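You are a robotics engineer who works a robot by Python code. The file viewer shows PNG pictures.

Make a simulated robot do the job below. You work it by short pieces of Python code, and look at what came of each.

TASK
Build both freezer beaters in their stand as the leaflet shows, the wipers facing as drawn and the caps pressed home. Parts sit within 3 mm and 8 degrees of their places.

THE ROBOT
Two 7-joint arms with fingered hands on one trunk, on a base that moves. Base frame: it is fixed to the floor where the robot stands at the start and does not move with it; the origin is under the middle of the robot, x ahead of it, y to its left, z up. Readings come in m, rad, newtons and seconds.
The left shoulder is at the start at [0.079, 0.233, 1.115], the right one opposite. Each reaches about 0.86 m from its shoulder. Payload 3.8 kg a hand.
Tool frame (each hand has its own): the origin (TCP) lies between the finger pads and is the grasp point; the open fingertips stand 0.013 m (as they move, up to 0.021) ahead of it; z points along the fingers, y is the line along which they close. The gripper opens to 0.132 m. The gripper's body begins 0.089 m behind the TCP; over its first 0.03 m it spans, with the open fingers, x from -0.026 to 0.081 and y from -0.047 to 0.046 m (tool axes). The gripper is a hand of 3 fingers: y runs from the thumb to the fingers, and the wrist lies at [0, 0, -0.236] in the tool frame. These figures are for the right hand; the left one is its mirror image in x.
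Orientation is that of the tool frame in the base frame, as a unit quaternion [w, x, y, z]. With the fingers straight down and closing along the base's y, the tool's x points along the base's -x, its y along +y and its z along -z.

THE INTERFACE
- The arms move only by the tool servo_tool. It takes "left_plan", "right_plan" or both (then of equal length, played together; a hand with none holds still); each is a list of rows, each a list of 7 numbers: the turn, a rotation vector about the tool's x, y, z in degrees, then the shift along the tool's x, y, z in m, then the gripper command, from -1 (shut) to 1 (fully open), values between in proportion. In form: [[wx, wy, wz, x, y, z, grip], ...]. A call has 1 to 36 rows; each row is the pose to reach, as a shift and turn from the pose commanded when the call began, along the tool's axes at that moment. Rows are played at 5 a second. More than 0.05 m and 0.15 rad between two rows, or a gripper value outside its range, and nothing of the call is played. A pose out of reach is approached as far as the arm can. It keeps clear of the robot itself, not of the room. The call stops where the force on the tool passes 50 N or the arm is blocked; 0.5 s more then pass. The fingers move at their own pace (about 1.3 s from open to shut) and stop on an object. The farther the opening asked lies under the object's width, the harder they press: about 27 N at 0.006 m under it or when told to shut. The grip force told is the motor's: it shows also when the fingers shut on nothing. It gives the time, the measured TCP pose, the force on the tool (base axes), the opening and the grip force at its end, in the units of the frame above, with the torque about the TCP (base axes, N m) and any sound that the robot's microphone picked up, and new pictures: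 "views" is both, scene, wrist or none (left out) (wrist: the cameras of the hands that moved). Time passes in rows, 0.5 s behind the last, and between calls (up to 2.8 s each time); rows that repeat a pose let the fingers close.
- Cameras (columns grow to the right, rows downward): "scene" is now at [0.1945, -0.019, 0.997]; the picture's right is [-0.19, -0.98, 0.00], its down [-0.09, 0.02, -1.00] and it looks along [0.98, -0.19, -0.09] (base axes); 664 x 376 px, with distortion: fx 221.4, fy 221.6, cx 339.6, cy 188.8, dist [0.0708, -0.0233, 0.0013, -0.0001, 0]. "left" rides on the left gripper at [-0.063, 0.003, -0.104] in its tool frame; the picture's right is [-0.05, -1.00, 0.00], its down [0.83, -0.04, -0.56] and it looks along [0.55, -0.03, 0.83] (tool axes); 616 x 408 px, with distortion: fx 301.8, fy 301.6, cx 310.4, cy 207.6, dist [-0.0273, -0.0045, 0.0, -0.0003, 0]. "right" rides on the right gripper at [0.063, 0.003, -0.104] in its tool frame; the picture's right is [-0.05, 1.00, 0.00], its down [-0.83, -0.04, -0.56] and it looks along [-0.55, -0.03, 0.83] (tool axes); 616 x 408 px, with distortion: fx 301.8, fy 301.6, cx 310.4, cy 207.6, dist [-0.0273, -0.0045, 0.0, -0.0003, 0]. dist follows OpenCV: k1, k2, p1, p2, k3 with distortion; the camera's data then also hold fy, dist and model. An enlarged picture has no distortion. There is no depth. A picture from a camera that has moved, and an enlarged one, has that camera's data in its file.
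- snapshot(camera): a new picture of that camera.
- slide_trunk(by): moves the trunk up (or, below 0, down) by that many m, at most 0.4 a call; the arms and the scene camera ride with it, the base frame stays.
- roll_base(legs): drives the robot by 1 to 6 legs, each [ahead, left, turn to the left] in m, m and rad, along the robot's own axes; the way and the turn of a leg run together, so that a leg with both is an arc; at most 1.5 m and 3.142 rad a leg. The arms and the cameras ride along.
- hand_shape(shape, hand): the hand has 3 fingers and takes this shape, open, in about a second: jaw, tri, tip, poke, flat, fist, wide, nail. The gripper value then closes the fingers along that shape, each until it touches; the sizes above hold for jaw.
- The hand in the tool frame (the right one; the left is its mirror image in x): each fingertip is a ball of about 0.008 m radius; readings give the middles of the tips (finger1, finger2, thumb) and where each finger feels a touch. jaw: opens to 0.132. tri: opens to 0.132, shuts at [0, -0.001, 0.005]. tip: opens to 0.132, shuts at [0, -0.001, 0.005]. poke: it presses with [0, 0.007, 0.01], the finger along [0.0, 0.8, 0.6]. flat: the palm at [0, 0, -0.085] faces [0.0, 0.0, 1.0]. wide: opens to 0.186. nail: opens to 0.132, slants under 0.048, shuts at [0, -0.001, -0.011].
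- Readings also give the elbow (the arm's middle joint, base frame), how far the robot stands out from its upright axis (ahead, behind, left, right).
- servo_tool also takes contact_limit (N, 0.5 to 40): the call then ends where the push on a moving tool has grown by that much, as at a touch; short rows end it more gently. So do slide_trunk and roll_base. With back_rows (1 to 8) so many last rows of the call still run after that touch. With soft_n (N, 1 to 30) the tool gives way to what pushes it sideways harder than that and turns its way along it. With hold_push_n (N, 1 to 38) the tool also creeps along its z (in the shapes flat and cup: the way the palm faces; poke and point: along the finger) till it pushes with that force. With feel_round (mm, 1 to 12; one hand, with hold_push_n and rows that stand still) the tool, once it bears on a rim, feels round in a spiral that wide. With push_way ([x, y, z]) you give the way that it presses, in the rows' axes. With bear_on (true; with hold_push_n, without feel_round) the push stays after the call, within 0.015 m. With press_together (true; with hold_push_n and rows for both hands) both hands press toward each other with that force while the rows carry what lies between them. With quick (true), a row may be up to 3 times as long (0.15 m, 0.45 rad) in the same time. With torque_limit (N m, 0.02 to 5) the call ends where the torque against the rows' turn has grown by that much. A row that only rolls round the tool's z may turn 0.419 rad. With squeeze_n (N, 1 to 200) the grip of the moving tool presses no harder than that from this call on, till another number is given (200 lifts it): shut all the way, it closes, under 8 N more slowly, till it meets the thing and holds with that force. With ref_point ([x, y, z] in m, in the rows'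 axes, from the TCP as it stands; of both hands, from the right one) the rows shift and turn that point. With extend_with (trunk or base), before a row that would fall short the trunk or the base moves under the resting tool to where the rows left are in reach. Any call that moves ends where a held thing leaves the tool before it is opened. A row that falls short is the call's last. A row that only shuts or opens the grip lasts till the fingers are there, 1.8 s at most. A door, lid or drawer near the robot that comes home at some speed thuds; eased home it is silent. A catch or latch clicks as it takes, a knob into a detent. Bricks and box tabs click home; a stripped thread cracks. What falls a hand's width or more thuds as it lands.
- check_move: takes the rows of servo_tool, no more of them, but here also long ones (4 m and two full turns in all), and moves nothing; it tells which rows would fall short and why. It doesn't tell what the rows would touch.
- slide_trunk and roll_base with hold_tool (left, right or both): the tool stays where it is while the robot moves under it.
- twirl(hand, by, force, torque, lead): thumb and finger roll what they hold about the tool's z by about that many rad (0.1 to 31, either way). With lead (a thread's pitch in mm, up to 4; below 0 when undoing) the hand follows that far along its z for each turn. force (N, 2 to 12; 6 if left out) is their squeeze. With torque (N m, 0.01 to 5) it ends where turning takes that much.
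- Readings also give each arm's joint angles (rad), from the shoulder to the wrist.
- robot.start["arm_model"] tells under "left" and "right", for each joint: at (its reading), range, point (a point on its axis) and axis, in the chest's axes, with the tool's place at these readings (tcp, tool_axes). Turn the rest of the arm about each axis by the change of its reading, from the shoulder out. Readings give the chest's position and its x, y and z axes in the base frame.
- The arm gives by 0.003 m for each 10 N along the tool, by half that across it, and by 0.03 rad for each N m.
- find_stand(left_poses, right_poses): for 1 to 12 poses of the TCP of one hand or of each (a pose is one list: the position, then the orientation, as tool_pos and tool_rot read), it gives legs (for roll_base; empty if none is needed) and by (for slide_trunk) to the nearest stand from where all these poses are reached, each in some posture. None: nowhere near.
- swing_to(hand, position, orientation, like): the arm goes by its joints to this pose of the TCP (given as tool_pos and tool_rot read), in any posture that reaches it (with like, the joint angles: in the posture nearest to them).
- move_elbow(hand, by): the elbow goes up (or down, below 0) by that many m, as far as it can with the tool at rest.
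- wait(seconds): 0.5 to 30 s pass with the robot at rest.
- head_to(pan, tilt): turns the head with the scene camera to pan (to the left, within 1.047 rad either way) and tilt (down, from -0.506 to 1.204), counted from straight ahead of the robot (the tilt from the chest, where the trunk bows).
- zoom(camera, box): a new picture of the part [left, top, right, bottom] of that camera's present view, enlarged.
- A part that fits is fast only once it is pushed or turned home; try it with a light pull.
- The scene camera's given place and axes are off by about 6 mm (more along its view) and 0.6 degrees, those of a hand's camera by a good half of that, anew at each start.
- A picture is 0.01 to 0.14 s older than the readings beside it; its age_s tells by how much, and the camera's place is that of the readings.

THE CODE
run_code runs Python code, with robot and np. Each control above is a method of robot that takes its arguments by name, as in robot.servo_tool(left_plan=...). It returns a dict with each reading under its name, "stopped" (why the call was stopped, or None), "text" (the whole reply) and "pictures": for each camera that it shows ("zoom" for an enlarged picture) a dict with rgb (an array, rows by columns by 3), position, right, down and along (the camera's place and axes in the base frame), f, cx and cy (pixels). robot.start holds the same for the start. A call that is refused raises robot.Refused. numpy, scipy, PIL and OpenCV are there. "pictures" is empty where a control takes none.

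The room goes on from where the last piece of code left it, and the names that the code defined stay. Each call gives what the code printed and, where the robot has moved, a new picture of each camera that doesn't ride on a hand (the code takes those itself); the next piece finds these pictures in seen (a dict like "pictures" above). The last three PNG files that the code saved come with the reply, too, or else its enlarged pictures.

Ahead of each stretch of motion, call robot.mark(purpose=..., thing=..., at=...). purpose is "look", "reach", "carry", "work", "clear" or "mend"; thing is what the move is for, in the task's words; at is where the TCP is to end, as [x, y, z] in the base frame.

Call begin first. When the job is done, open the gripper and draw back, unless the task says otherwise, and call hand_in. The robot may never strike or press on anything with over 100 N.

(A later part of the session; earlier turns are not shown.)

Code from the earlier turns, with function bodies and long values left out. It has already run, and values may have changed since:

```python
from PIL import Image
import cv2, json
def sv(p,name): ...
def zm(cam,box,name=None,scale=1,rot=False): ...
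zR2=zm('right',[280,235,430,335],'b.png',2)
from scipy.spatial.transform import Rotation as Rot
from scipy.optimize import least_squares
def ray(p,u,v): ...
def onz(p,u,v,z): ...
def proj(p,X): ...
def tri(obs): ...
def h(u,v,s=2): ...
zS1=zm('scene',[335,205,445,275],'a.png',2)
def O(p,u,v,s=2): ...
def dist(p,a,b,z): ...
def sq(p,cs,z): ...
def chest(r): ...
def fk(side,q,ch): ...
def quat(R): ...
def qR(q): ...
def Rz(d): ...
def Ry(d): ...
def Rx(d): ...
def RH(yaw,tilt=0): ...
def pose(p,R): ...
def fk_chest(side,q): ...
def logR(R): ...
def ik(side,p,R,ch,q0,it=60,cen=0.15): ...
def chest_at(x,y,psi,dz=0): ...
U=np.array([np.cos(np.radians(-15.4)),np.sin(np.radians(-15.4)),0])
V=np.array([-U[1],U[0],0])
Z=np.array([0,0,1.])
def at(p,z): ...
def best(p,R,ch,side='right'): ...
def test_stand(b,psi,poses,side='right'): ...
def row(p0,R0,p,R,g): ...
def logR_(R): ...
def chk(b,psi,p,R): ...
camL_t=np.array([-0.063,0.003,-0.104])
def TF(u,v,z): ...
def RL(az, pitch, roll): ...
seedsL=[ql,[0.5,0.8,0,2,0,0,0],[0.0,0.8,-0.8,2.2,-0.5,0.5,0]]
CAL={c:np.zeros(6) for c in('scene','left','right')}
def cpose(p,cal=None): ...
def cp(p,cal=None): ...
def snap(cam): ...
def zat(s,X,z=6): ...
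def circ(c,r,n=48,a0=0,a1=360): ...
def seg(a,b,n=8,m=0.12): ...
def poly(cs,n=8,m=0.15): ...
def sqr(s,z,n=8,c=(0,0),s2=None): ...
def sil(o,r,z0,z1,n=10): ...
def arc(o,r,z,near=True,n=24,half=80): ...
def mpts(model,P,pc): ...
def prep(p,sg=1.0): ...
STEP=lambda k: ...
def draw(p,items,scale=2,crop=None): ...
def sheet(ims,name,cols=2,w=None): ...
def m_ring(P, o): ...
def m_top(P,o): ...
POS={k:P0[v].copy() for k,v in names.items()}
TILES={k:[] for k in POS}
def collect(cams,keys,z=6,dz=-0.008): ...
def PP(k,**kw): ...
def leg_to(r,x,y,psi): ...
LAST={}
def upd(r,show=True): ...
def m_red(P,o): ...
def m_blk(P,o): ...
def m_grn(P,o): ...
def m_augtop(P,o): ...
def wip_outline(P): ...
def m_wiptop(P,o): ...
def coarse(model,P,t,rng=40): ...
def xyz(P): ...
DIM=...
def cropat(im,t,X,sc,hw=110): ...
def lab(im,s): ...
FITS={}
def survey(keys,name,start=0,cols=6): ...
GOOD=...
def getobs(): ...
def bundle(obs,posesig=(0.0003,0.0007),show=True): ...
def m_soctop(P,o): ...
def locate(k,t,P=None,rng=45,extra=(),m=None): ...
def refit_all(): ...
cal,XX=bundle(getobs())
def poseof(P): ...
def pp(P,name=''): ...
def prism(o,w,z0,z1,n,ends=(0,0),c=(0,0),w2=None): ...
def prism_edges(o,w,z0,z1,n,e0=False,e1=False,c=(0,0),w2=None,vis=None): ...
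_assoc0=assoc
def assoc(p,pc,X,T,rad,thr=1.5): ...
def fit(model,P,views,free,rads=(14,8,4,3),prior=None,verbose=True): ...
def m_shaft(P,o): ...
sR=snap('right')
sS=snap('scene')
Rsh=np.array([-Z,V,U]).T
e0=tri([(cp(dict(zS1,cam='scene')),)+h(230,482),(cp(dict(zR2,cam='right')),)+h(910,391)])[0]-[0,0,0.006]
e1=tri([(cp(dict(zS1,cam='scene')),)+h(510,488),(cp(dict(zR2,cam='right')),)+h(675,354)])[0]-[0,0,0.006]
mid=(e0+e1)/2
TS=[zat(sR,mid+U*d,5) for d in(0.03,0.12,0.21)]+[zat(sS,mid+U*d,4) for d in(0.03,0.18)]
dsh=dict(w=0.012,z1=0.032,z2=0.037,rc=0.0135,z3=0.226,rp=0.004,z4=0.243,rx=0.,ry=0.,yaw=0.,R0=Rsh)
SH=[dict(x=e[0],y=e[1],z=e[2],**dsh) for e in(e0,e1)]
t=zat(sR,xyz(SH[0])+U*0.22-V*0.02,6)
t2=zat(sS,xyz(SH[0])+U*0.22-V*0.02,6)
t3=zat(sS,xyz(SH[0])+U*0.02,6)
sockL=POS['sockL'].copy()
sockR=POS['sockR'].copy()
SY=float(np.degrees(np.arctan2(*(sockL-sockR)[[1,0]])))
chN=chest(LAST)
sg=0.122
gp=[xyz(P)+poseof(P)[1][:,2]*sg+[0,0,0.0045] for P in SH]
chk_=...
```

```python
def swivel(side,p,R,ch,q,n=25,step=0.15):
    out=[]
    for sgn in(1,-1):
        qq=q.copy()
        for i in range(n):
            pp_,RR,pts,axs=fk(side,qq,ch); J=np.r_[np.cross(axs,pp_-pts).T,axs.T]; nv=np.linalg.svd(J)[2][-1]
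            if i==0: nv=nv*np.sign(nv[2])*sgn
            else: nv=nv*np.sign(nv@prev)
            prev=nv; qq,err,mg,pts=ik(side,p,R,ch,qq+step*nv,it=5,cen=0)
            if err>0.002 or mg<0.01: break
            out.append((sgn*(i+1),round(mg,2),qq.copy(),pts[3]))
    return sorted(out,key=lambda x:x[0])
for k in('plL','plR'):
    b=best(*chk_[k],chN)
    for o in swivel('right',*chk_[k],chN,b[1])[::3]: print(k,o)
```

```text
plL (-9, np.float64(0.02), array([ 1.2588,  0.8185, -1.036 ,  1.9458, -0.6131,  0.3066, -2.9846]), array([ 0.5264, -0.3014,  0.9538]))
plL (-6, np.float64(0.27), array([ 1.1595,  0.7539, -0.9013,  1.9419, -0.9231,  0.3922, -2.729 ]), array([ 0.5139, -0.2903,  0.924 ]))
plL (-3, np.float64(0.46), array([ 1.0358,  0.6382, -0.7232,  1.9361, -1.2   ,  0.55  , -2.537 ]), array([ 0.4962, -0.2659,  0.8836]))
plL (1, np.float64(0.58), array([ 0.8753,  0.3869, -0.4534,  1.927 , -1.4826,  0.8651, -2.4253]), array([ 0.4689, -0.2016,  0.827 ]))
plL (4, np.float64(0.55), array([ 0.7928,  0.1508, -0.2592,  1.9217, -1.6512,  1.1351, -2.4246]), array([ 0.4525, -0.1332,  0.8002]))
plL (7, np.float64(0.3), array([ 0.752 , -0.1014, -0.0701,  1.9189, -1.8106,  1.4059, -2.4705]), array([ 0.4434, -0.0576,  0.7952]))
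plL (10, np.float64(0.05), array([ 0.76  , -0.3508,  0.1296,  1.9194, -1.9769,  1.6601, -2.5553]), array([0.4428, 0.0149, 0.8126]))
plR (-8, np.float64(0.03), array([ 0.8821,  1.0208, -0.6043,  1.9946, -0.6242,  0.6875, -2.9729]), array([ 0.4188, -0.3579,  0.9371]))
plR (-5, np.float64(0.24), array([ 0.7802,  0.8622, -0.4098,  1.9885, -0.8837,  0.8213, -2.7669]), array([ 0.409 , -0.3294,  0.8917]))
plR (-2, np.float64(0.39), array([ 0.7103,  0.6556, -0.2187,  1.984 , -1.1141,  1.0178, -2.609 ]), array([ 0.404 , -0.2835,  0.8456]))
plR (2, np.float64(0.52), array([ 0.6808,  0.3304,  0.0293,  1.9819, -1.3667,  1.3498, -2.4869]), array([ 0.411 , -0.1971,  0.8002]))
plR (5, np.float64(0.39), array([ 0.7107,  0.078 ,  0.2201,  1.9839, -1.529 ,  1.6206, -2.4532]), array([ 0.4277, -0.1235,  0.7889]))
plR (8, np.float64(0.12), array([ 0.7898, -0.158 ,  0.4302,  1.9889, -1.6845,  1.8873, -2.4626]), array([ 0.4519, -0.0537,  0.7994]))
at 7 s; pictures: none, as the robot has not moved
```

```python
for nm,R in [('top75',RH(SY,75)),('top70',RH(SY,70)),('below80',RH(SY+180,-80))]:
  for k,s_ in(('L',sockL),('R',sockR)):
    p=s_+[0,0,0.13-0.035]; b=best(p,R,chN)
    if b is None: print(nm,k,None); continue
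    print(nm,k,round(b[0],2),b[1],b[2][3])
    print('    ',[(o[1],round(o[3][2],2),round(o[3]@U,2)) for o in swivel('right',p,R,chN,b[1])[::3]])
```

```text
top75 L 0.51 [ 1.115   0.588  -0.6058  2.007  -1.623   0.8571 -2.0479] [ 0.5218 -0.2521  0.8954]
     [(np.float64(0.09), np.float64(1.09), np.float64(0.63)), (np.float64(0.38), np.float64(1.08), np.float64(0.63)), (np.float64(0.49), np.float64(1.06), np.float64(0.62)), (np.float64(0.49), np.float64(1.01), np.float64(0.61)), (np.float64(0.5), np.float64(0.95), np.float64(0.6)), (np.float64(0.51), np.float64(0.88), np.float64(0.56)), (np.float64(0.52), np.float64(0.84), np.float64(0.53)), (np.float64(0.43), np.float64(0.82), np.float64(0.5)), (np.float64(0.17), np.float64(0.82), np.float64(0.47))]
top75 R 0.44 [ 0.8354  0.7061 -0.1946  2.0696 -1.3458  1.1536 -2.2864] [ 0.4374 -0.297   0.8716]
     [(np.float64(0.07), np.float64(1.07), np.float64(0.54)), (np.float64(0.28), np.float64(1.03), np.float64(0.53)), (np.float64(0.43), np.float64(0.98), np.float64(0.52)), (np.float64(0.44), np.float64(0.93), np.float64(0.51)), (np.float64(0.44), np.float64(0.86), np.float64(0.5)), (np.float64(0.45), np.float64(0.82), np.float64(0.49)), (np.float64(0.21), np.float64(0.81), np.float64(0.49))]
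top70 L 0.5 [ 1.1801  0.6069 -0.6281  2.0152 -1.6655  0.9151 -1.9538] [ 0.5358 -0.2548  0.9125]
     [(np.float64(0.09), np.float64(1.14), np.float64(0.64)), (np.float64(0.4), np.float64(1.12), np.float64(0.63)), (np.float64(0.48), np.float64(1.11), np.float64(0.63)), (np.float64(0.48), np.float64(1.07), np.float64(0.63)), (np.float64(0.48), np.float64(1.02), np.float64(0.62)), (np.float64(0.49), np.float64(0.95), np.float64(0.6)), (np.float64(0.5), np.float64(0.88), np.float64(0.57)), (np.float64(0.51), np.float64(0.84), np.float64(0.53)), (np.float64(0.36), np.float64(0.82), np.float64(0.5)), (np.float64(0.11), np.float64(0.83), np.float64(0.47))]
top70 R 0.43 [ 0.8949  0.7634 -0.2361  2.0869 -1.375   1.1634 -2.2116] [ 0.4491 -0.3096  0.8909]
     [(np.float64(0.05), np.float64(1.11), np.float64(0.55)), (np.float64(0.27), np.float64(1.08), np.float64(0.54)), (np.float64(0.41), np.float64(1.04), np.float64(0.54)), (np.float64(0.42), np.float64(0.99), np.float64(0.53)), (np.float64(0.42), np.float64(0.93), np.float64(0.52)), (np.float64(0.43), np.float64(0.86), np.float64(0.51)), (np.float64(0.38), np.float64(0.82), np.float64(0.5)), (np.float64(0.1), np.float64(0.82), np.float64(0.5))]
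below80 L 0.51 [ 1.1816  0.722  -0.7792  1.9988 -1.4246  0.588   0.9597] [ 0.5236 -0.283   0.9267]
     [(np.float64(0.5), np.float64(1.14), np.float64(0.64)), (np.float64(0.5), np.float64(1.11), np.float64(0.63)), (np.float64(0.5), np.float64(1.09), np.float64(0.63)), (np.float64(0.5), np.float64(1.08), np.float64(0.63)), (np.float64(0.5), np.float64(1.06), np.float64(0.62)), (np.float64(0.5), np.float64(1.05), np.float64(0.62)), (np.float64(0.5), np.float64(1.03), np.float64(0.62)), (np.float64(0.51), np.float64(1.0), np.float64(0.61)), (np.float64(0.51), np.float64(0.95), np.float64(0.59)), (np.float64(0.52), np.float64(0.87), np.float64(0.55)), (np.float64(0.53), np.float64(0.83), np.float64(0.52)), (np.float64(0.45), np.float64(0.81), np.float64(0.49)), (np.float64(0.19), np.float64(0.81), np.float64(0.46))]
below80 R 0.46 [ 0.9179  1.0131 -0.4995  2.057  -0.9682  0.7697  0.5685] [ 0.4286 -0.3575  0.943 ]
     [(np.float64(0.1), np.float64(1.23), np.float64(0.59)), (np.float64(0.36), np.float64(1.2), np.float64(0.58)), (np.float64(0.44), np.float64(1.17), np.float64(0.57)), (np.float64(0.43), np.float64(1.14), np.float64(0.56)), (np.float64(0.43), np.float64(1.11), np.float64(0.55)), (np.float64(0.43), np.float64(1.08), np.float64(0.54)), (np.float64(0.44), np.float64(1.04), np.float64(0.53)), (np.float64(0.45), np.float64(1.01), np.float64(0.52)), (np.float64(0.45), np.float64(0.96), np.float64(0.51)), (np.float64(0.46), np.float64(0.89), np.float64(0.49)), (np.float64(0.47), np.float64(0.84), np.float64(0.48)), (np.float64(0.47), np.float64(0.81), np.float64(0.48)), (np.float64(0.22), np.float64(0.8), np.float64(0.47))]
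at 7 s; pictures: none, as the robot has not moved
```

```python
from scipy.spatial.transform import Slerp
def meas(side,r=None):
    r=r or LAST; return np.array(r[side+'_tool_pos']),qR(r[side+'_tool_rot'])
CMD={s:meas(s) for s in('left','right')}; GRIP={'left':1.0,'right':1.0}
RLp=RL(-68,18,0); pLp=TF(0.55,0.66,1.02)-RLp@camL_t
print(robot.check_move(left_plan=[row(*CMD['left'],pLp,RLp,1)])['text'])
def jpath(side,q0,q1,ch):
    for t in np.linspace(0,1,9):
        p,R,pts,_=fk(side,np.array(q0)*(1-t)+np.array(q1)*t,ch); print('%.2f tcp %.2f %.2f %.2f'%(t,p@U,p@V,p[2]),'z',R[:,2].round(2),'elbow %.2f %.2f %.2f'%(pts[3]@U,pts[3]@V,pts[3][2]))
for s in ([0.0331,1.9653,-0.6289,2.0076,0.7865,1.5245,1.9122],[0.8003,1.9519,-1.3911,2.0354,-2.411,-1.5018,-1.2104]):
    jpath('left',LAST['left_joint angles'],s,chN)
sg=0.128
gp=[xyz(P)+poseof(P)[1][:,2]*sg for P in SH]
Rpk=RH(-15.55,-15)
pre=gp[0]-Rpk[:,2]*0.005+[0,0,0.10]
q,err,mg,pts=ik('right',pre,Rpk,chN,[2.0864,1.3192,-1.4389,1.9614,-1.2953,1.5162,-0.4627],cen=0); print(q,err,mg,pts[3]); qpre=q
jpath('right',LAST['right_joint angles'],q,chN)
```

```text
every row is in reach
left fingertips at the last pose, as now bent (base frame): [[0.79, 0.38, 1.005], [0.791, 0.373, 0.983], [0.642, 0.361, 0.994]]
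0.00 tcp 0.75 0.29 1.06 z [ 0. -0. -1.] elbow 0.63 0.55 1.23
0.12 tcp 0.70 0.33 1.00 z [-0.42 -0.07 -0.91] elbow 0.62 0.61 1.16
0.25 tcp 0.65 0.37 0.97 z [-0.72 -0.2  -0.67] elbow 0.59 0.67 1.10
0.38 tcp 0.60 0.40 0.96 z [-0.86 -0.36 -0.36] elbow 0.54 0.72 1.07
0.50 tcp 0.57 0.44 0.97 z [-0.84 -0.54 -0.06] elbow 0.48 0.76 1.06
0.62 tcp 0.56 0.47 0.99 z [-0.69 -0.7   0.18] elbow 0.43 0.78 1.07
0.75 tcp 0.56 0.50 1.00 z [-0.45 -0.83  0.33] elbow 0.39 0.80 1.10
0.88 tcp 0.57 0.52 1.01 z [-0.17 -0.91  0.37] elbow 0.36 0.80 1.14
1.00 tcp 0.59 0.55 0.99 z [ 0.11 -0.94  0.31] elbow 0.37 0.79 1.18
0.00 tcp 0.75 0.29 1.06 z [ 0. -0. -1.] elbow 0.63 0.55 1.23
0.12 tcp 0.82 0.29 1.00 z [ 0.09 -0.31 -0.95] elbow 0.62 0.61 1.18
0.25 tcp 0.88 0.33 0.96 z [ 0.25 -0.53 -0.81] elbow 0.60 0.66 1.14
0.38 tcp 0.92 0.38 0.93 z [ 0.41 -0.66 -0.62] elbow 0.56 0.70 1.12
0.50 tcp 0.91 0.43 0.92 z [ 0.51 -0.75 -0.41] elbow 0.52 0.74 1.10
0.62 tcp 0.87 0.47 0.92 z [ 0.52 -0.83 -0.21] elbow 0.47 0.77 1.10
0.75 tcp 0.80 0.50 0.93 z [ 0.44 -0.9  -0.02] elbow 0.43 0.78 1.12
0.88 tcp 0.70 0.53 0.95 z [ 0.29 -0.95  0.15] elbow 0.39 0.79 1.14
1.00 tcp 0.59 0.55 0.99 z [ 0.11 -0.94  0.31] elbow 0.36 0.79 1.18
[ 2.0555  1.1878 -1.4763  1.6772 -1.1204  1.6585 -0.6236] 2.7755575615628914e-17 0.3486234158464263 [ 0.5282 -0.3336  1.1878]
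0.00 tcp 0.55 0.01 1.07 z [ 0. -0. -1.] elbow 0.37 -0.23 1.32
0.12 tcp 0.58 -0.02 1.08 z [ 0.07  0.12 -0.99] elbow 0.36 -0.27 1.28
0.25 tcp 0.61 -0.04 1.08 z [ 0.11  0.24 -0.96] elbow 0.38 -0.29 1.24
0.38 tcp 0.64 -0.05 1.06 z [ 0.1   0.34 -0.93] elbow 0.40 -0.30 1.20
0.50 tcp 0.66 -0.04 1.03 z [ 0.05  0.41 -0.91] elbow 0.44 -0.30 1.17
0.62 tcp 0.68 -0.02 1.01 z [-0.03  0.42 -0.91] elbow 0.48 -0.29 1.15
0.75 tcp 0.70 0.01 0.98 z [-0.12  0.38 -0.92] elbow 0.53 -0.26 1.15
0.88 tcp 0.72 0.03 0.96 z [-0.2   0.26 -0.95] elbow 0.57 -0.23 1.16
1.00 tcp 0.73 0.04 0.95 z [-0.25  0.07 -0.97] elbow 0.60 -0.18 1.19
at 7 s; pictures: scene
```

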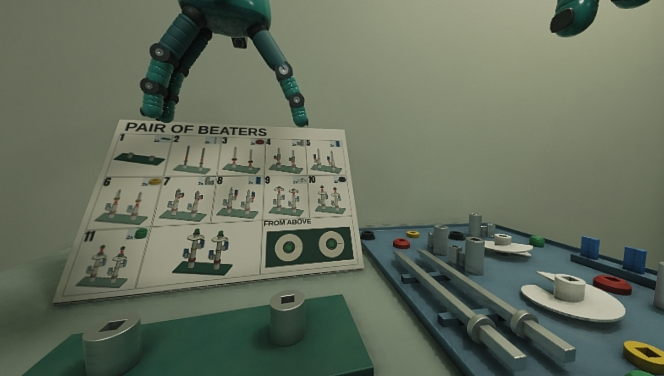

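```python
def path(p0,R0,g0,wps,v=0.04,w=0.13,sm=2.5):
    # wps: (p,R,g[,v]) ; returns smooth rows as absolute poses
    Ps=[np.array(p0,float)];Rs=[R0];Gs=[g0];T=[0.]
    for wp in wps:
        p,R,g=wp[:3]; vv=wp[3] if len(wp)>3 else v; p=np.array(p,float)
        d=max(np.linalg.norm(p-Ps[-1])/vv,np.linalg.norm(logR_(Rs[-1].T@R))/w,0.05)
        T.append(T[-1]+d);Ps.append(p);Rs.append(R);Gs.append(g)
    T=np.array(T); Ps=np.array(Ps); sl=Slerp(T,Rot.from_matrix(np.array(Rs))); sm=min(sm,T[-1]); N=int(np.ceil(T[-1]+sm-1e-6)); out=[]
    for i in range(1,N+1):
        t=i*(T[-1]+sm)/N; ts=np.clip(t-np.linspace(0,sm,11),0,T[-1])
        out.append((np.array([np.interp(ts,T,Ps[:,j]).mean() for j in range(3)]),sl(ts).mean().as_matrix(),float(np.clip(np.interp(ts,T,Gs).mean(),-1,1))))
    return out
def brief(r,side):
    p,R=meas(side,r); pc,Rc=CMD[side]
    print('%s t=%.1f tcp %s err(mm) %s rot(deg) %s F %s T %s w=%.4f gf=%.1f elbow(u,v,z) %.2f %.2f %.2f q %s'%(side[0],r['time_s'],p,((p-pc)*1000).round(1),np.degrees(logR_(R@Rc.T)).round(2),r[side+'_wrist_force'],r[side+'_ft_torque'],r[side+'_width'],r[side+'_grip_force'],np.array(r[side+'_elbow'])@U,np.array(r[side+'_elbow'])@V,r[side+'_elbow'][2],np.round(r[side+'_joint angles'],2).tolist()))
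    skip=('time_s','left_','right_','trunk travel','robot x','stands out','chest ','head pan','stops so far')
    ex=[l for l in r['text'].split('\n') if l and (not l.startswith(skip) or 'touch' in l or 'mean' in l)]
    if ex: print('   |',' | '.join(ex))
def play(side,poses,check=False,**kw):
    rows=[row(*CMD[side],p,R,g) for p,R,g in poses]
    if check:
        t=robot.check_move(**{side+'_plan':rows})['text']
        if not t.startswith('every row'): print('CHECK',t); raise RuntimeError('check failed')
    r=upd(robot.servo_tool(**{side+'_plan':rows},**kw),False); GRIP[side]=poses[-1][2]
    CMD[side]=meas(side,r) if (r['stopped'] or 'hold_push_n' in kw or 'soft_n' in kw or 'commanded pose is now' in r['text']) else (poses[-1][0].copy(),poses[-1][1].copy())
    brief(r,side); return r
def go(wps,side='right',v=0.04,w=0.13,sm=2.5,hold=0,check=True,**kw):
    ps=path(*CMD[side],GRIP[side],wps,v,w,sm); ps+= [ps[-1]]*hold
    assert len(ps)<=36,len(ps)
    return play(side,ps,check,**kw)
def G(w): return float(np.clip(2*w/0.132-1,-1,1))
def mark(purpose,thing,p): robot.mark(purpose=purpose,thing=thing,at=[round(float(x),4) for x in p])
mark('clear','left hand out of the way of the stand',pLp)
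go([(pLp,RLp,1.0)],side='left')
mark('reach','first shaft',gp[0])
r=upd(robot.swing_to(hand='right',position=pre.tolist(),orientation=quat(Rpk),like=qpre.tolist()),False); CMD['right']=(pre.copy(),Rpk.copy()); brief(r,'right')
sR=snap('right'); sL=snap('left'); sheet([sR['rgb'],sL['rgb']],'a.png')
```

```text
l t=12.4 tcp [0.716  0.3729 0.992 ] err(mm) [-0.1  0.6 -0.2] rot(deg) [-0.22 -0.09  0.27] F [0.3, -0.5, 0.1] T [0.0, -0.02, -0.01] w=0.1319 gf=0.0 elbow(u,v,z) 0.25 0.65 0.82 q [0.1, 0.51, 0.69, 2.0, -0.66, 1.4, -2.78]
   | left joints allow a turn about the tool's z of: [0.698, -6.283]
r t=16.7 tcp [ 0.7195 -0.1549  0.9471] err(mm) [-0.1 -0.8  0.3] rot(deg) [-0.16  0.22  0.04] F [-0.1, 0.1, -0.4] T [0.02, -0.04, 0.02] w=0.1319 gf=0.1 elbow(u,v,z) 0.60 -0.18 1.18 q [2.0, 1.18, -1.4, 1.67, -1.15, 1.7, -0.61]
at 17 s; pictures: scene, a.png
```

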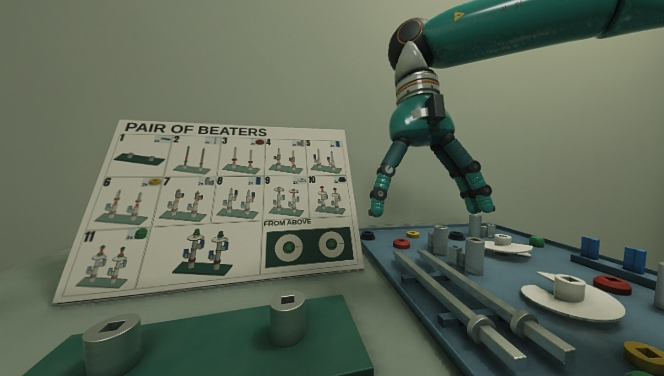

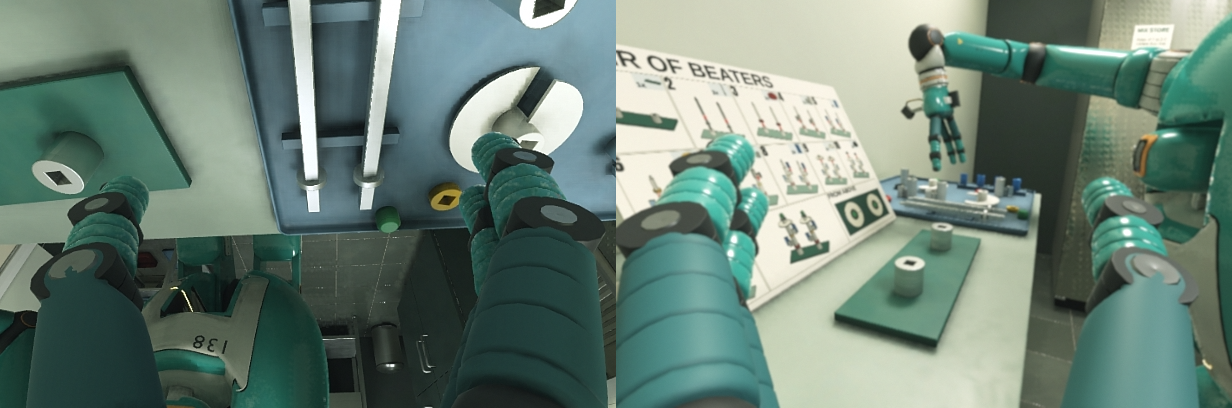

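```python
pt,Rt=meas('right'); sS=snap('scene')
tL=zat(sL,pt-Rt[:,2]*0.12,2.4); tS=zat(sS,pt-Rt[:,2]*0.12,1.7)
box=np.array([[x,0,z] for x in(-0.028,0.028,0.081) for z in np.arange(0,-0.25,-0.02)])@Rt.T+pt
Image.fromarray(draw(tL,[(None,box)],2)).save('a.png'); Image.fromarray(draw(tS,[(None,box)],2)).save('b.png')
n0={k:len(v) for k,v in TILES.items()}
collect(['right'],['sockR','yel1','grn1','hub1'],z=4,dz=-0.003)
collect(['left'],['sockR','sockL','yel1','hub1','hub2','hub3','red1','aug1'],z=6,dz=-0.003)
ims=[]
for k in TILES:
    for i in range(n0[k],len(TILES[k])):
        t=TILES[k][i]; Q=locate(k,t,extra=['r'] if k[:3] in('soc','yel','hub','aug') else []); FITS[k,i]=Q
        ims.append(lab(cropat(draw(t,[(DIM[k[:3]][0],Q)],1),t,xyz(Q)-[0,0,0.005],1,150),'%s/%d %s %.2f %.2f y%.1f'%(k,i,t['cam'][0],Q['_med'],Q['_in'],Q['yaw'])))
sheet(ims,'c.png',4)
```

```text
at 17 s; pictures: a.png, b.png, c.png
```

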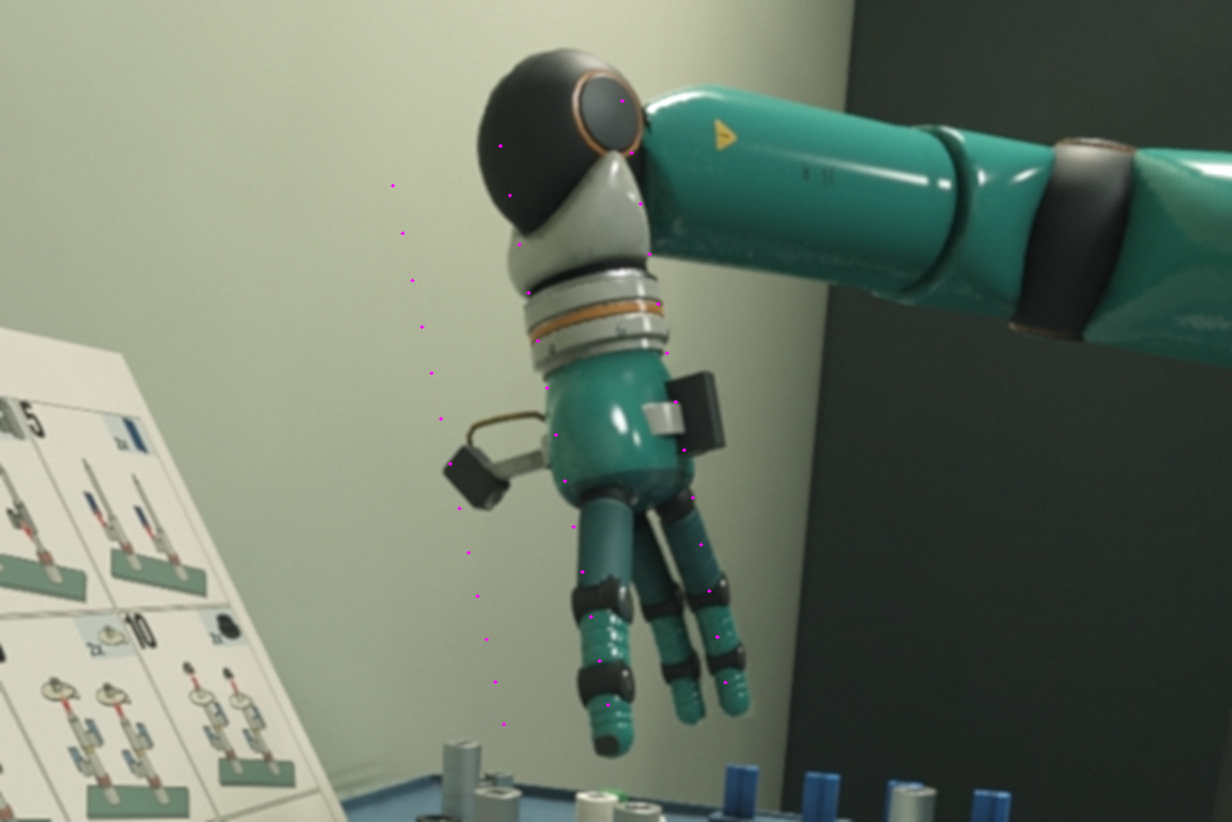

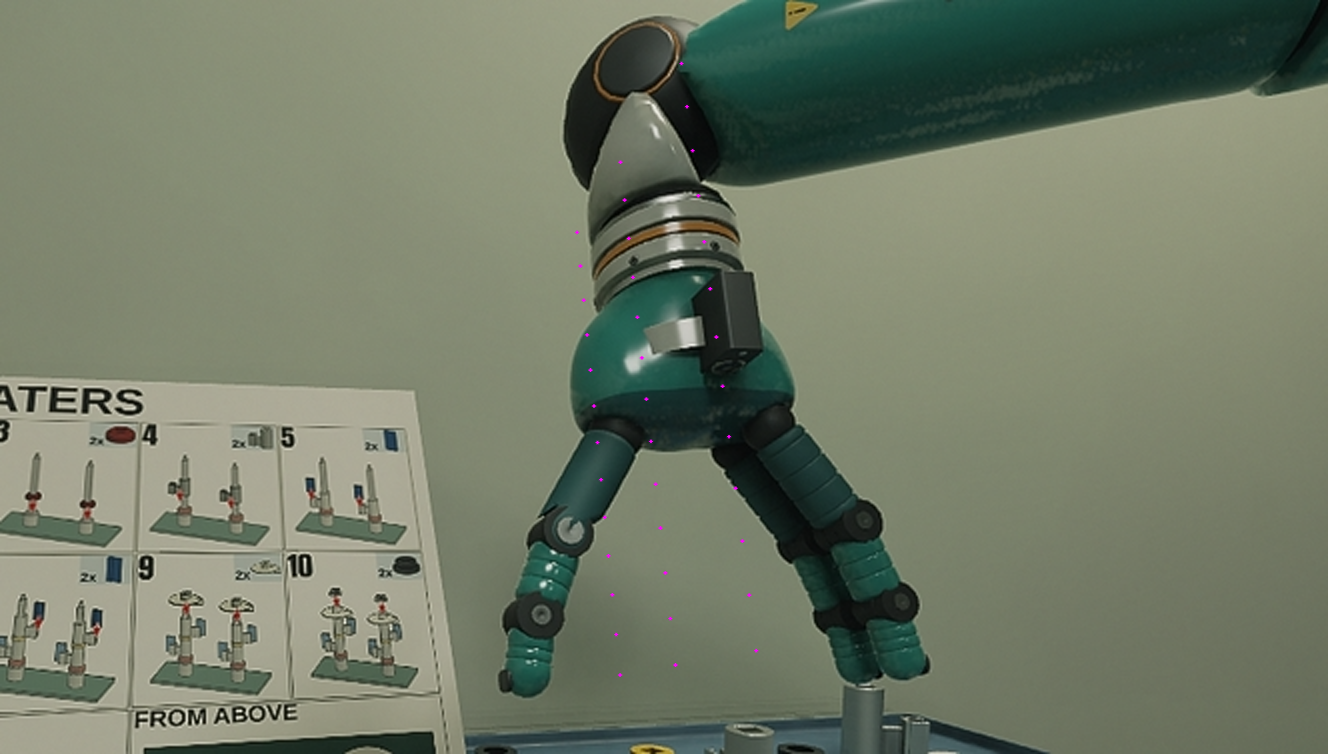

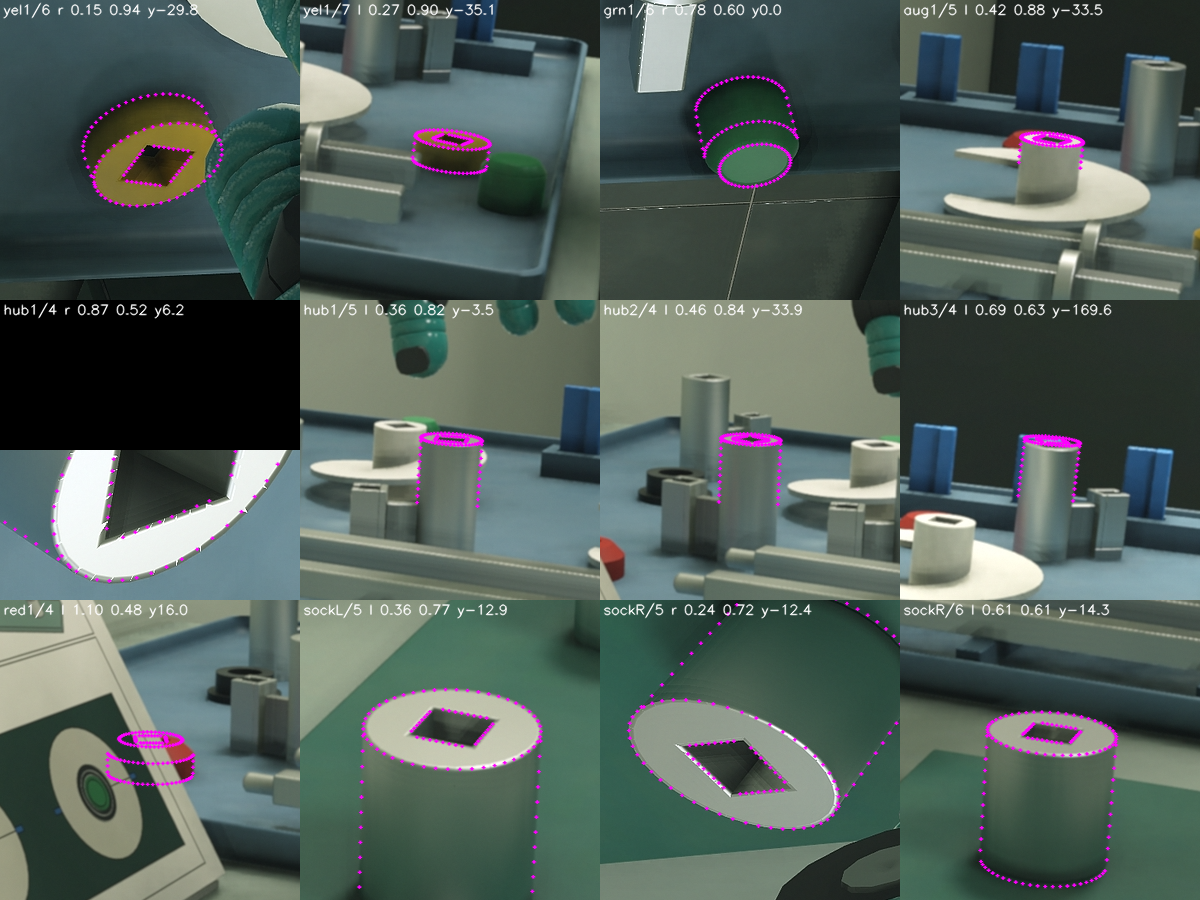

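```python
for k,ii in {'yel1':[6,7],'aug1':[5],'hub1':[5],'hub2':[4],'sockL':[5],'sockR':[5,6]}.items(): GOOD[k]+=ii
def getobs(): return [(k,TILES[k][i],FITS[k,i]['_uv']) for k,ii in GOOD.items() for i in ii]
def stamp():
    for (k,i),Q in FITS.items():
        if '_uv' not in Q: Q['_uv']=proj(cp(TILES[k][i]),xyz(Q))[0]
def pp(P,name=''): print(name,' '.join('%s=%.4f'%(k,v) if k not in('yaw','rx','ry','_med','_in','_n') else '%s=%.2f'%(k,v) for k,v in P.items() if k not in('R0','_uv')))
refit_all(); stamp()
cal,XX=bundle(getobs()); CAL.update(cal); POS.update(XX); print(POS['sockL'],POS['sockR'],POS['hub1'],POS['yel1'])
TS2=[zat(sR,xyz(SH[0])-V*0.024+U*d,3) for d in(0.03,0.12)]+[zat(sL,xyz(SH[0])+U*d,4) for d in(0.06,0.18)]
for i in range(2):
    SH[i]=fit(m_shaft,SH[i],TS+TS2,['x','y','z','rx','ry'],rads=(12,6,4,3))
    fit(m_shaft,SH[i],TS2[:2],['x','y','rx'],rads=(6,4,3))
sheet([draw(t,[(m_shaft,P) for P in SH],1) for t in TS2],'a.png')
```

```text
rms px 0.26842899201404247 worst [('wip1', 'scene', [-1.1, 0.2]), ('wip4', 'right', [0.1, -0.9]), ('wip1', 'right', [-0.7, 0.3]), ('aug1', 'right', [0.0, 0.7]), ('wip1', 'right', [0.2, -0.6])]
scene [-0.7393 -1.6786  2.1918  3.8101  1.6843  9.3595] +- [1.6 1.4 1.2 0.7 0.6 0.5]
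left [0.7466 2.235  0.1969 1.2761 0.2173 4.3916] +- [1.6 1.1 1.3 0.6 0.6 0.8]
right [ 4.9221 -1.6788  0.7047  3.0938 -0.0025  3.2617] +- [1.5 1.7 1.  0.7 0.5 0.6]
  left [0.5548 0.0477 1.1638] [-0.17 -0.58 -0.19 -0.19 -0.01  0.19]
  left [0.7058 0.4908 1.0185] [ 0.34 -0.07 -0.02 -0.02 -0.06 -0.03]
  left [0.8605 0.0664 1.1627] [-0.15  0.71  0.21  0.22  0.07 -0.12]
  right [ 0.2257 -0.2316  1.1788] [-0.02 -0.44  0.57 -0.14 -0.3   0.  ]
  right [ 0.4721 -0.1223  1.1774] [ 0.19  0.47 -0.61  0.21  0.27  0.09]
  right [ 0.8035 -0.1806  1.0292] [-0.05 -0.07  0.05 -0.03  0.03 -0.06]
  scene [ 0.1945 -0.019   0.997 ] [-0.    0.06  0.08 -0.02 -0.04  0.18]
  scene [0.4956 0.0912 0.997 ] [-0.01 -0.08 -0.06  0.04  0.05 -0.17]
[0.7474 0.1752 0.8647] [0.7176 0.0386 0.8647] [ 0.7342 -0.2726  0.8776] [ 0.556  -0.2421  0.8326]
 x=0.5960 y=-0.1202 z=0.8383 w=0.0114 z1=0.0348 z2=0.0408 rc=0.0133 z3=0.2237 rp=0.0051 z4=0.2355 rx=0.15 ry=0.01 yaw=0.00 _med=0.58 _n=1332.00 _in=0.67
 x=0.5964 y=-0.1198 z=0.8383 w=0.0114 z1=0.0348 z2=0.0408 rc=0.0133 z3=0.2237 rp=0.0051 z4=0.2355 rx=0.50 ry=0.01 yaw=0.00 _med=0.67 _n=151.00 _in=0.64
 x=0.5831 y=-0.1663 z=0.8385 w=0.0114 z1=0.0348 z2=0.0408 rc=0.0133 z3=0.2237 rp=0.0042 z4=0.2369 rx=0.16 ry=0.05 yaw=0.00 _med=0.69 _n=1377.00 _in=0.61
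 x=0.5837 y=-0.1665 z=0.8385 w=0.0114 z1=0.0348 z2=0.0408 rc=0.0133 z3=0.2237 rp=0.0042 z4=0.2369 rx=0.12 ry=0.05 yaw=0.00 _med=0.46 _n=201.00 _in=0.70
at 17 s; pictures: a.png
```

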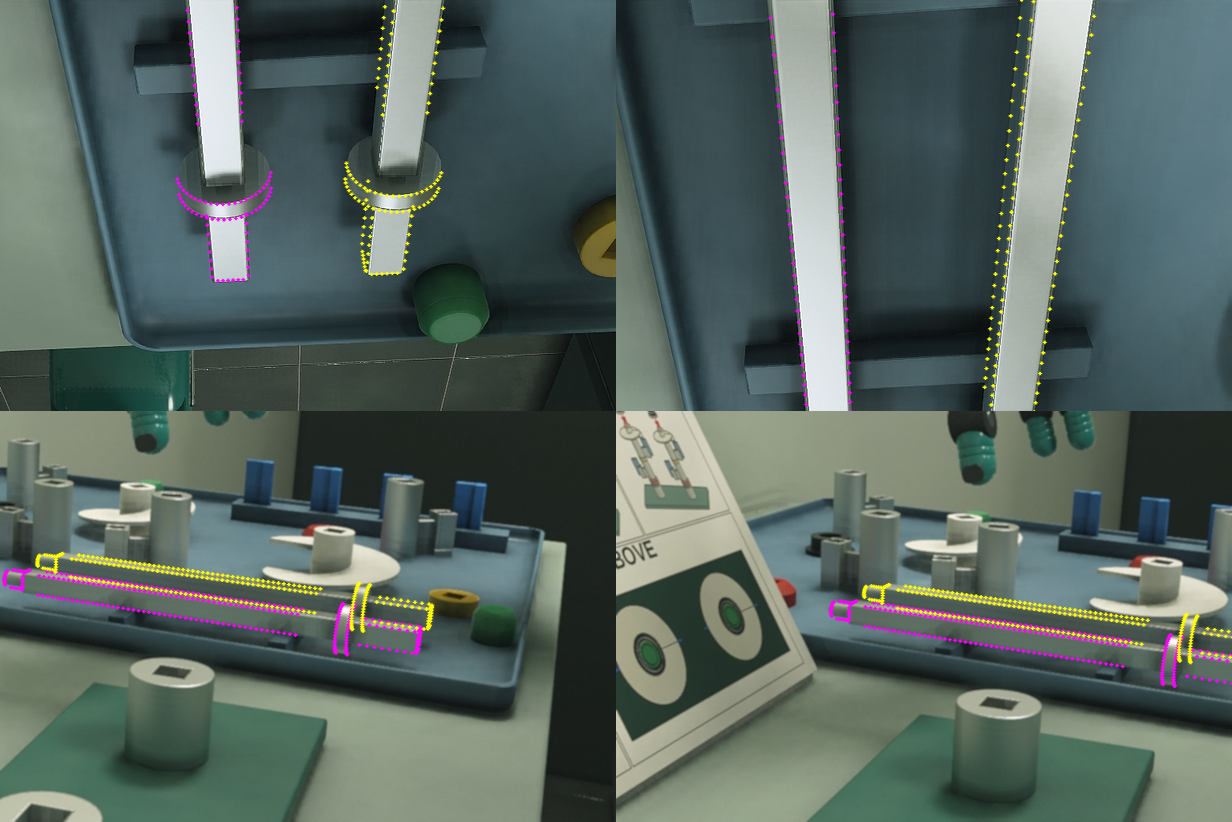

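```python
TIP=np.array([0,-0.0005,0.0045])
gp=[xyz(P)+poseof(P)[1][:,2]*sg for P in SH]
tg=gp[0]-Rpk@TIP
mark('reach','first shaft',tg)
r=go([(tg+[0,0,0.05],Rpk,G(0.034),0.012),(tg+[0,0,0.022],Rpk,G(0.034),0.012)])
print(r['right_fingertips'])
def tips(r=None,side='right'):
    r=r or LAST; p,R=meas(side,r); return np.array(r[side+'_fingertips'])@R.T+p
def look(X,items=(),zs=(2.5,4,5),name='a.png',cams=('right','scene','left'),cols=2):
    global SN; SN={c:snap(c) for c in cams}
    T=[zat(SN[c],X,z) for c,z in zip(cams,zs)]
    if name: sheet([draw(t,items,1) for t in T if t is not None],name,cols)
    return T
T=look(gp[0]+[0,0,0.02],[(None,tips())],zs=(2,3,5))
```

```text
r t=19.2 tcp [ 0.7196 -0.1552  0.8652] err(mm) [-0.7  0.1  0.6] rot(deg) [-0.19  0.11 -0.08] F [-0.4, -0.8, -0.3] T [-0.02, 0.02, -0.02] w=0.0336 gf=0.0 elbow(u,v,z) 0.61 -0.18 1.15 q [1.87, 1.14, -1.46, 1.69, -1.25, 1.54, -0.62]
   | right joints allow a turn about the tool's z of: [4.014, -2.443]
[[0.0121, 0.021, 0.0043], [-0.012, 0.0201, 0.0042], [0.0001, -0.0239, 0.0028]]
at 19 s; pictures: scene, a.png
```

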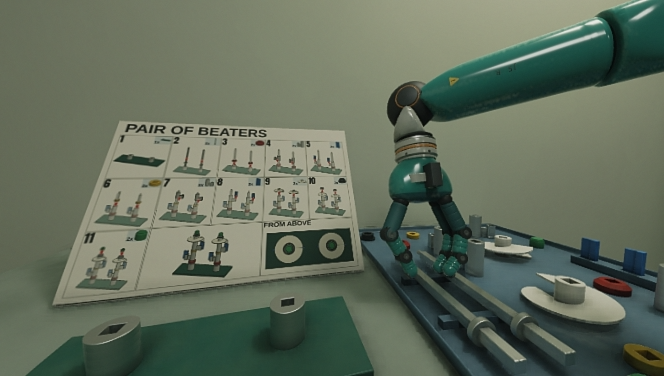

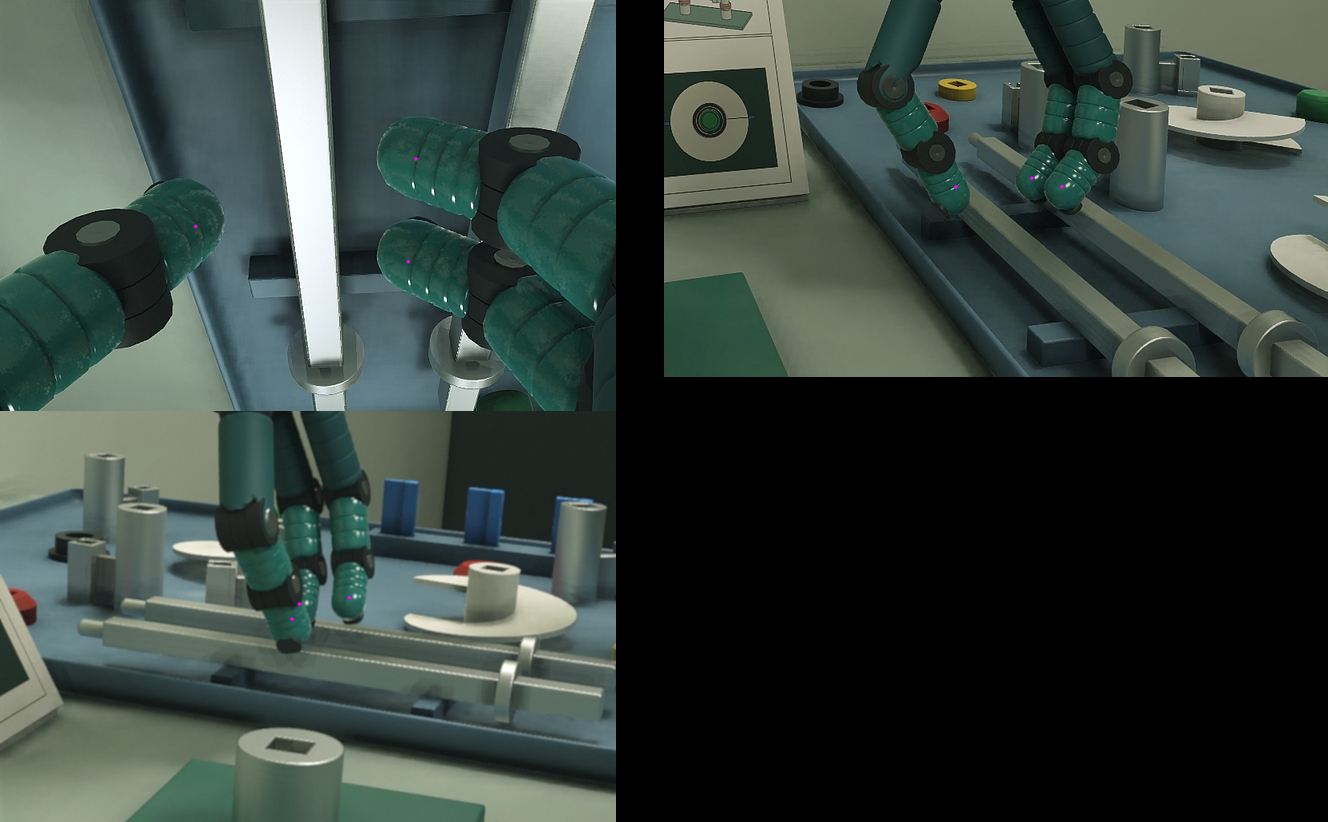

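```python
tg=gp[0]-Rpk@np.array([0,-0.001,0.0042])
r=go([(tg+[0,0,0.014],Rpk,G(0.025),0.005),(tg,Rpk,G(0.025),0.005)],sm=1,contact_limit=5)
print(r['right_fingertips'])
if not r['stopped']:
    r=play('right',[(tg,Rpk,-1.0)]*3)
    print(r['right_fingertips']); print(r['text'])
T=look(gp[0],[(None,tips()),(m_shaft,SH[0])],zs=(2.5,5,6))
```

```text
r t=20.9 tcp [ 0.7197 -0.1568  0.8437] err(mm) [-0.4 -1.1  1.3] rot(deg) [-0.19  0.11 -0.08] F [-0.1, 0.0, 0.6] T [-0.01, 0.03, 0.0] w=0.0264 gf=0.1 elbow(u,v,z) 0.61 -0.18 1.13 q [1.83, 1.13, -1.47, 1.68, -1.29, 1.51, -0.63]
   | right_touch: [[0.012, 0.0438, -0.0083], -, -] | right joints allow a turn about the tool's z of: [3.665, -2.269]
[[0.0116, 0.0197, 0.0053], [-0.0117, 0.0194, 0.0039], [0.0006, -0.0225, 0.004]]
r t=22.8 tcp [ 0.7194 -0.1572  0.843 ] err(mm) [-0.7 -1.5  0.6] rot(deg) [-0.19  0.11 -0.08] F [-1.0, -1.4, 1.9] T [-0.03, 0.01, 0.06] w=0.0095 gf=19.0 elbow(u,v,z) 0.61 -0.18 1.13 q [1.83, 1.13, -1.47, 1.68, -1.29, 1.51, -0.63]
   | left_mean force: [-0.11, 0.02, 0.07] | right_mean force: [-0.19, -1.47, 2.37] | right_touch: [[0.0121, 0.0036, 0.0051], [-0.0122, 0.0039, 0.0047], [0.0, -0.0077, 0.0033]] | right joints allow a turn about the tool's z of: [3.665, -2.269]
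[[0.0118, 0.0089, 0.0043], [-0.0122, 0.0091, 0.0051], [0.0, -0.0135, 0.0033]]
time_s: 22.8
left_tool_pos: [0.7161, 0.3727, 0.9922]
left_tool_rot: [0.606, 0.39, 0.438, -0.538]
left_wrist_force: [0.3, 0.2, -0.1]
left_mean force: [-0.11, 0.02, 0.07]
left_ft_torque: [-0.02, 0.02, 0.0]
left_width: 0.1319
left_grip_force: 0.0
left_shape: jaw
left_fingertips: [[-0.012, 0.0735, 0.0051], [0.0121, 0.074, 0.0048], [0.0006, -0.0749, 0.0039]]
left_joint angles: [0.091, 0.508, 0.682, 2.0, -0.656, 1.396, -2.784]
left_elbow: [0.4049, 0.5632, 0.8276]
right_tool_pos: [0.7194, -0.1572, 0.843]
right_tool_rot: [-0.016, 0.982, -0.135, -0.13]
right_wrist_force: [-1.0, -1.4, 1.9]
right_mean force: [-0.19, -1.47, 2.37]
right_ft_torque: [-0.03, 0.01, 0.06]
right_width: 0.0095
right_grip_force: 19.0
right_shape: jaw
right_fingertips: [[0.0118, 0.0089, 0.0043], [-0.0122, 0.0091, 0.0051], [0.0, -0.0135, 0.0033]]
right_touch: [[0.0121, 0.0036, 0.0051], [-0.0122, 0.0039, 0.0047], [0.0, -0.0077, 0.0033]]
right_joint angles: [1.829, 1.126, -1.47, 1.679, -1.286, 1.511, -0.628]
right_elbow: [0.5366, -0.3365, 1.1324]
right joints allow a turn about the tool's z of: [3.665, -2.269]
trunk travel left (down, up): [-0.4, 0.082]
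robot x, y, heading: [0.3145, 0.1609, -0.249]
stands out: [0.594, 0.28, 0.572, 0.498]
chest position: [0.3437, 0.1495, 1.1027]
chest axes: [[0.888, -0.2276, -0.3995], [0.2483, 0.9687, 0.0001], [0.387, -0.0993, 0.9167]]
head pan, tilt: [-0.195, 0.091]
stops so far: 1
at 23 s; pictures: scene, a.png
```

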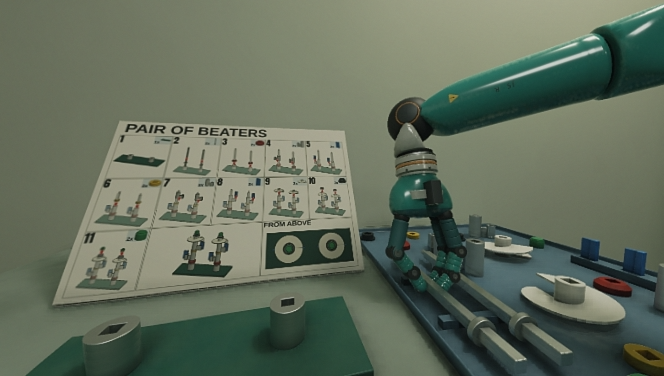

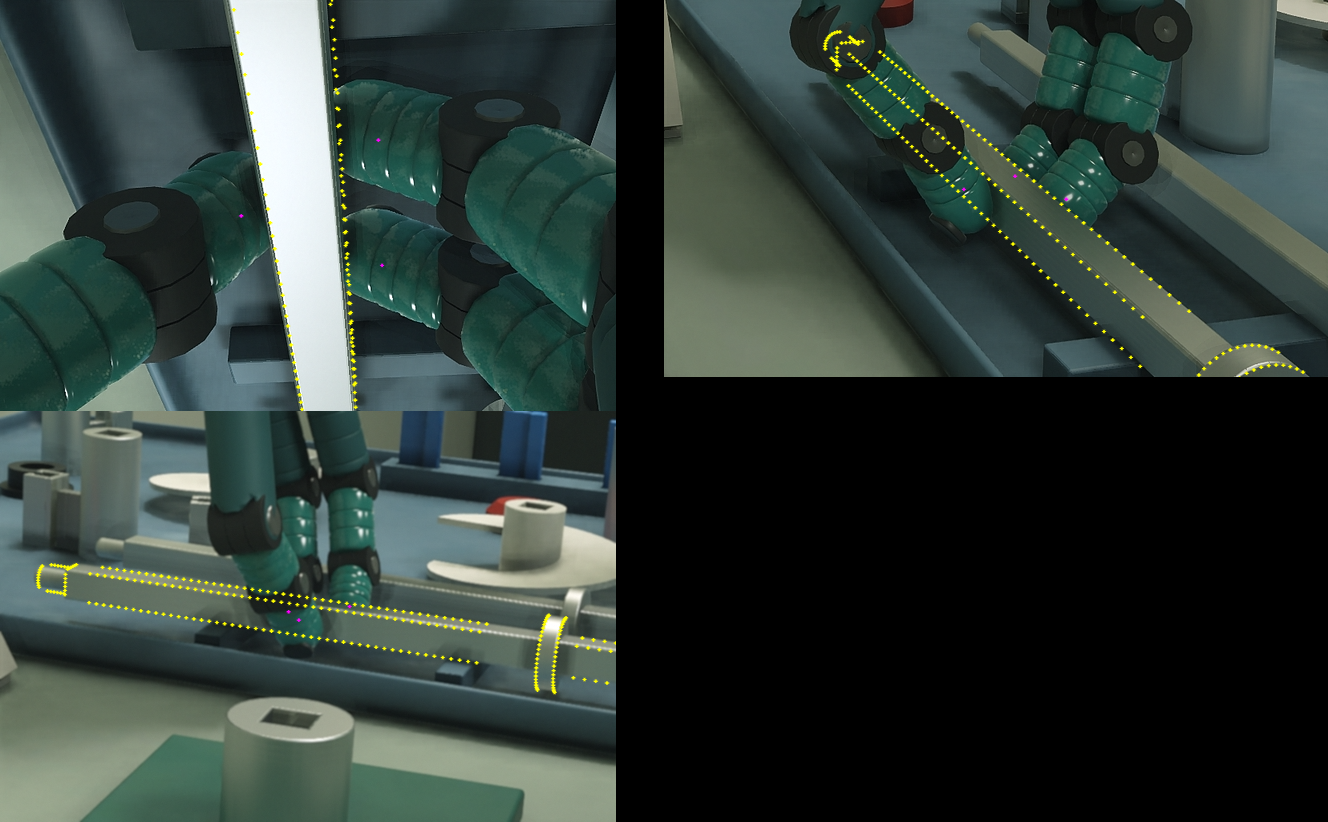

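```python
sockL=POS['sockL'].copy(); sockR=POS['sockR'].copy(); SY=float(np.degrees(np.arctan2(*(sockL-sockR)[[1,0]])))
def inhand(P,r=None):
    p,R=meas('right',r); t,Ro=poseof(P); return R.T@(t-p),R.T@Ro
def tcp_for(IH,t,Ro):
    R=Ro@IH[1].T; return t-R@IH[0],R
def obj_at(IH,p=None,R=None):
    if p is None: p,R=meas('right')
    return p+R@IH[0],R@IH[1]
def slerp(R0,R1,t): return R0@Rot.from_rotvec(t*logR_(R0.T@R1)).as_matrix()
IH=inhand(SH[0]); print(IH)
Rgoal=Rz(SY)
pT,RT=tcp_for(IH,sockL+[0,0,0.010],Rgoal); print(pT,np.degrees(logR_(RT@RH(SY,75).T)))
p0,R0=CMD['right']
wps=[(p0+[0,0,0.06],R0,-1,0.025),(TF(0.70,0.20,1.03),slerp(R0,RT,0.62),-1),(pT+[0,0,0.025],RT,-1),(pT,RT,-1,0.015)]
ps=path(p0,R0,-1,wps,w=0.12)
for p,R,g in ps[::2]:
    t,Ro=obj_at(IH,p,R); e=t+Ro[:,2]*0.237; w_=p-R[:,2]*0.236
    print('stub %.3f %.3f %.3f  tip %.3f %.3f %.3f  wrist %.2f %.2f %.2f'%(t@U,t@V,t[2],e@U,e@V,e[2],w_@U,w_@V,w_[2]))
print(len(ps),robot.check_move(right_plan=[row(p0,R0,*x) for x in ps])['text'])
```

```text
(array([-0.1232, -0.0024,  0.038 ]), array([[ 0.2596, -0.0023,  0.9657],
       [-0.0037, -1.    , -0.0014],
       [ 0.9657, -0.0032, -0.2596]]))
[0.749  0.17   1.0036] [-0.0275  0.0868 -0.2106]
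stub 0.607 0.044 0.843  tip 0.844 0.044 0.843  wrist 0.80 0.04 1.08
stub 0.606 0.044 0.878  tip 0.843 0.045 0.879  wrist 0.80 0.04 1.11
stub 0.604 0.051 0.901  tip 0.839 0.070 0.921  wrist 0.77 0.04 1.15
stub 0.603 0.065 0.905  tip 0.829 0.111 0.960  wrist 0.74 0.04 1.17
stub 0.606 0.083 0.909  tip 0.815 0.149 0.999  wrist 0.71 0.04 1.19
stub 0.612 0.105 0.913  tip 0.797 0.183 1.039  wrist 0.69 0.04 1.19
stub 0.622 0.132 0.918  tip 0.777 0.213 1.077  wrist 0.68 0.04 1.20
stub 0.633 0.166 0.922  tip 0.755 0.242 1.110  wrist 0.67 0.04 1.19
stub 0.645 0.216 0.914  tip 0.732 0.280 1.125  wrist 0.66 0.06 1.17
stub 0.658 0.274 0.905  tip 0.708 0.317 1.133  wrist 0.67 0.08 1.14
stub 0.669 0.335 0.900  tip 0.685 0.351 1.136  wrist 0.68 0.12 1.10
stub 0.674 0.366 0.886  tip 0.674 0.367 1.123  wrist 0.69 0.13 1.08
stub 0.674 0.367 0.875  tip 0.674 0.367 1.112  wrist 0.69 0.14 1.06
25 every row is in reach
right fingertips at the last pose, as now bent (base frame): [[0.759, 0.176, 1.014], [0.758, 0.17, 0.991], [0.736, 0.176, 1.003]]
at 23 s; pictures: scene
```

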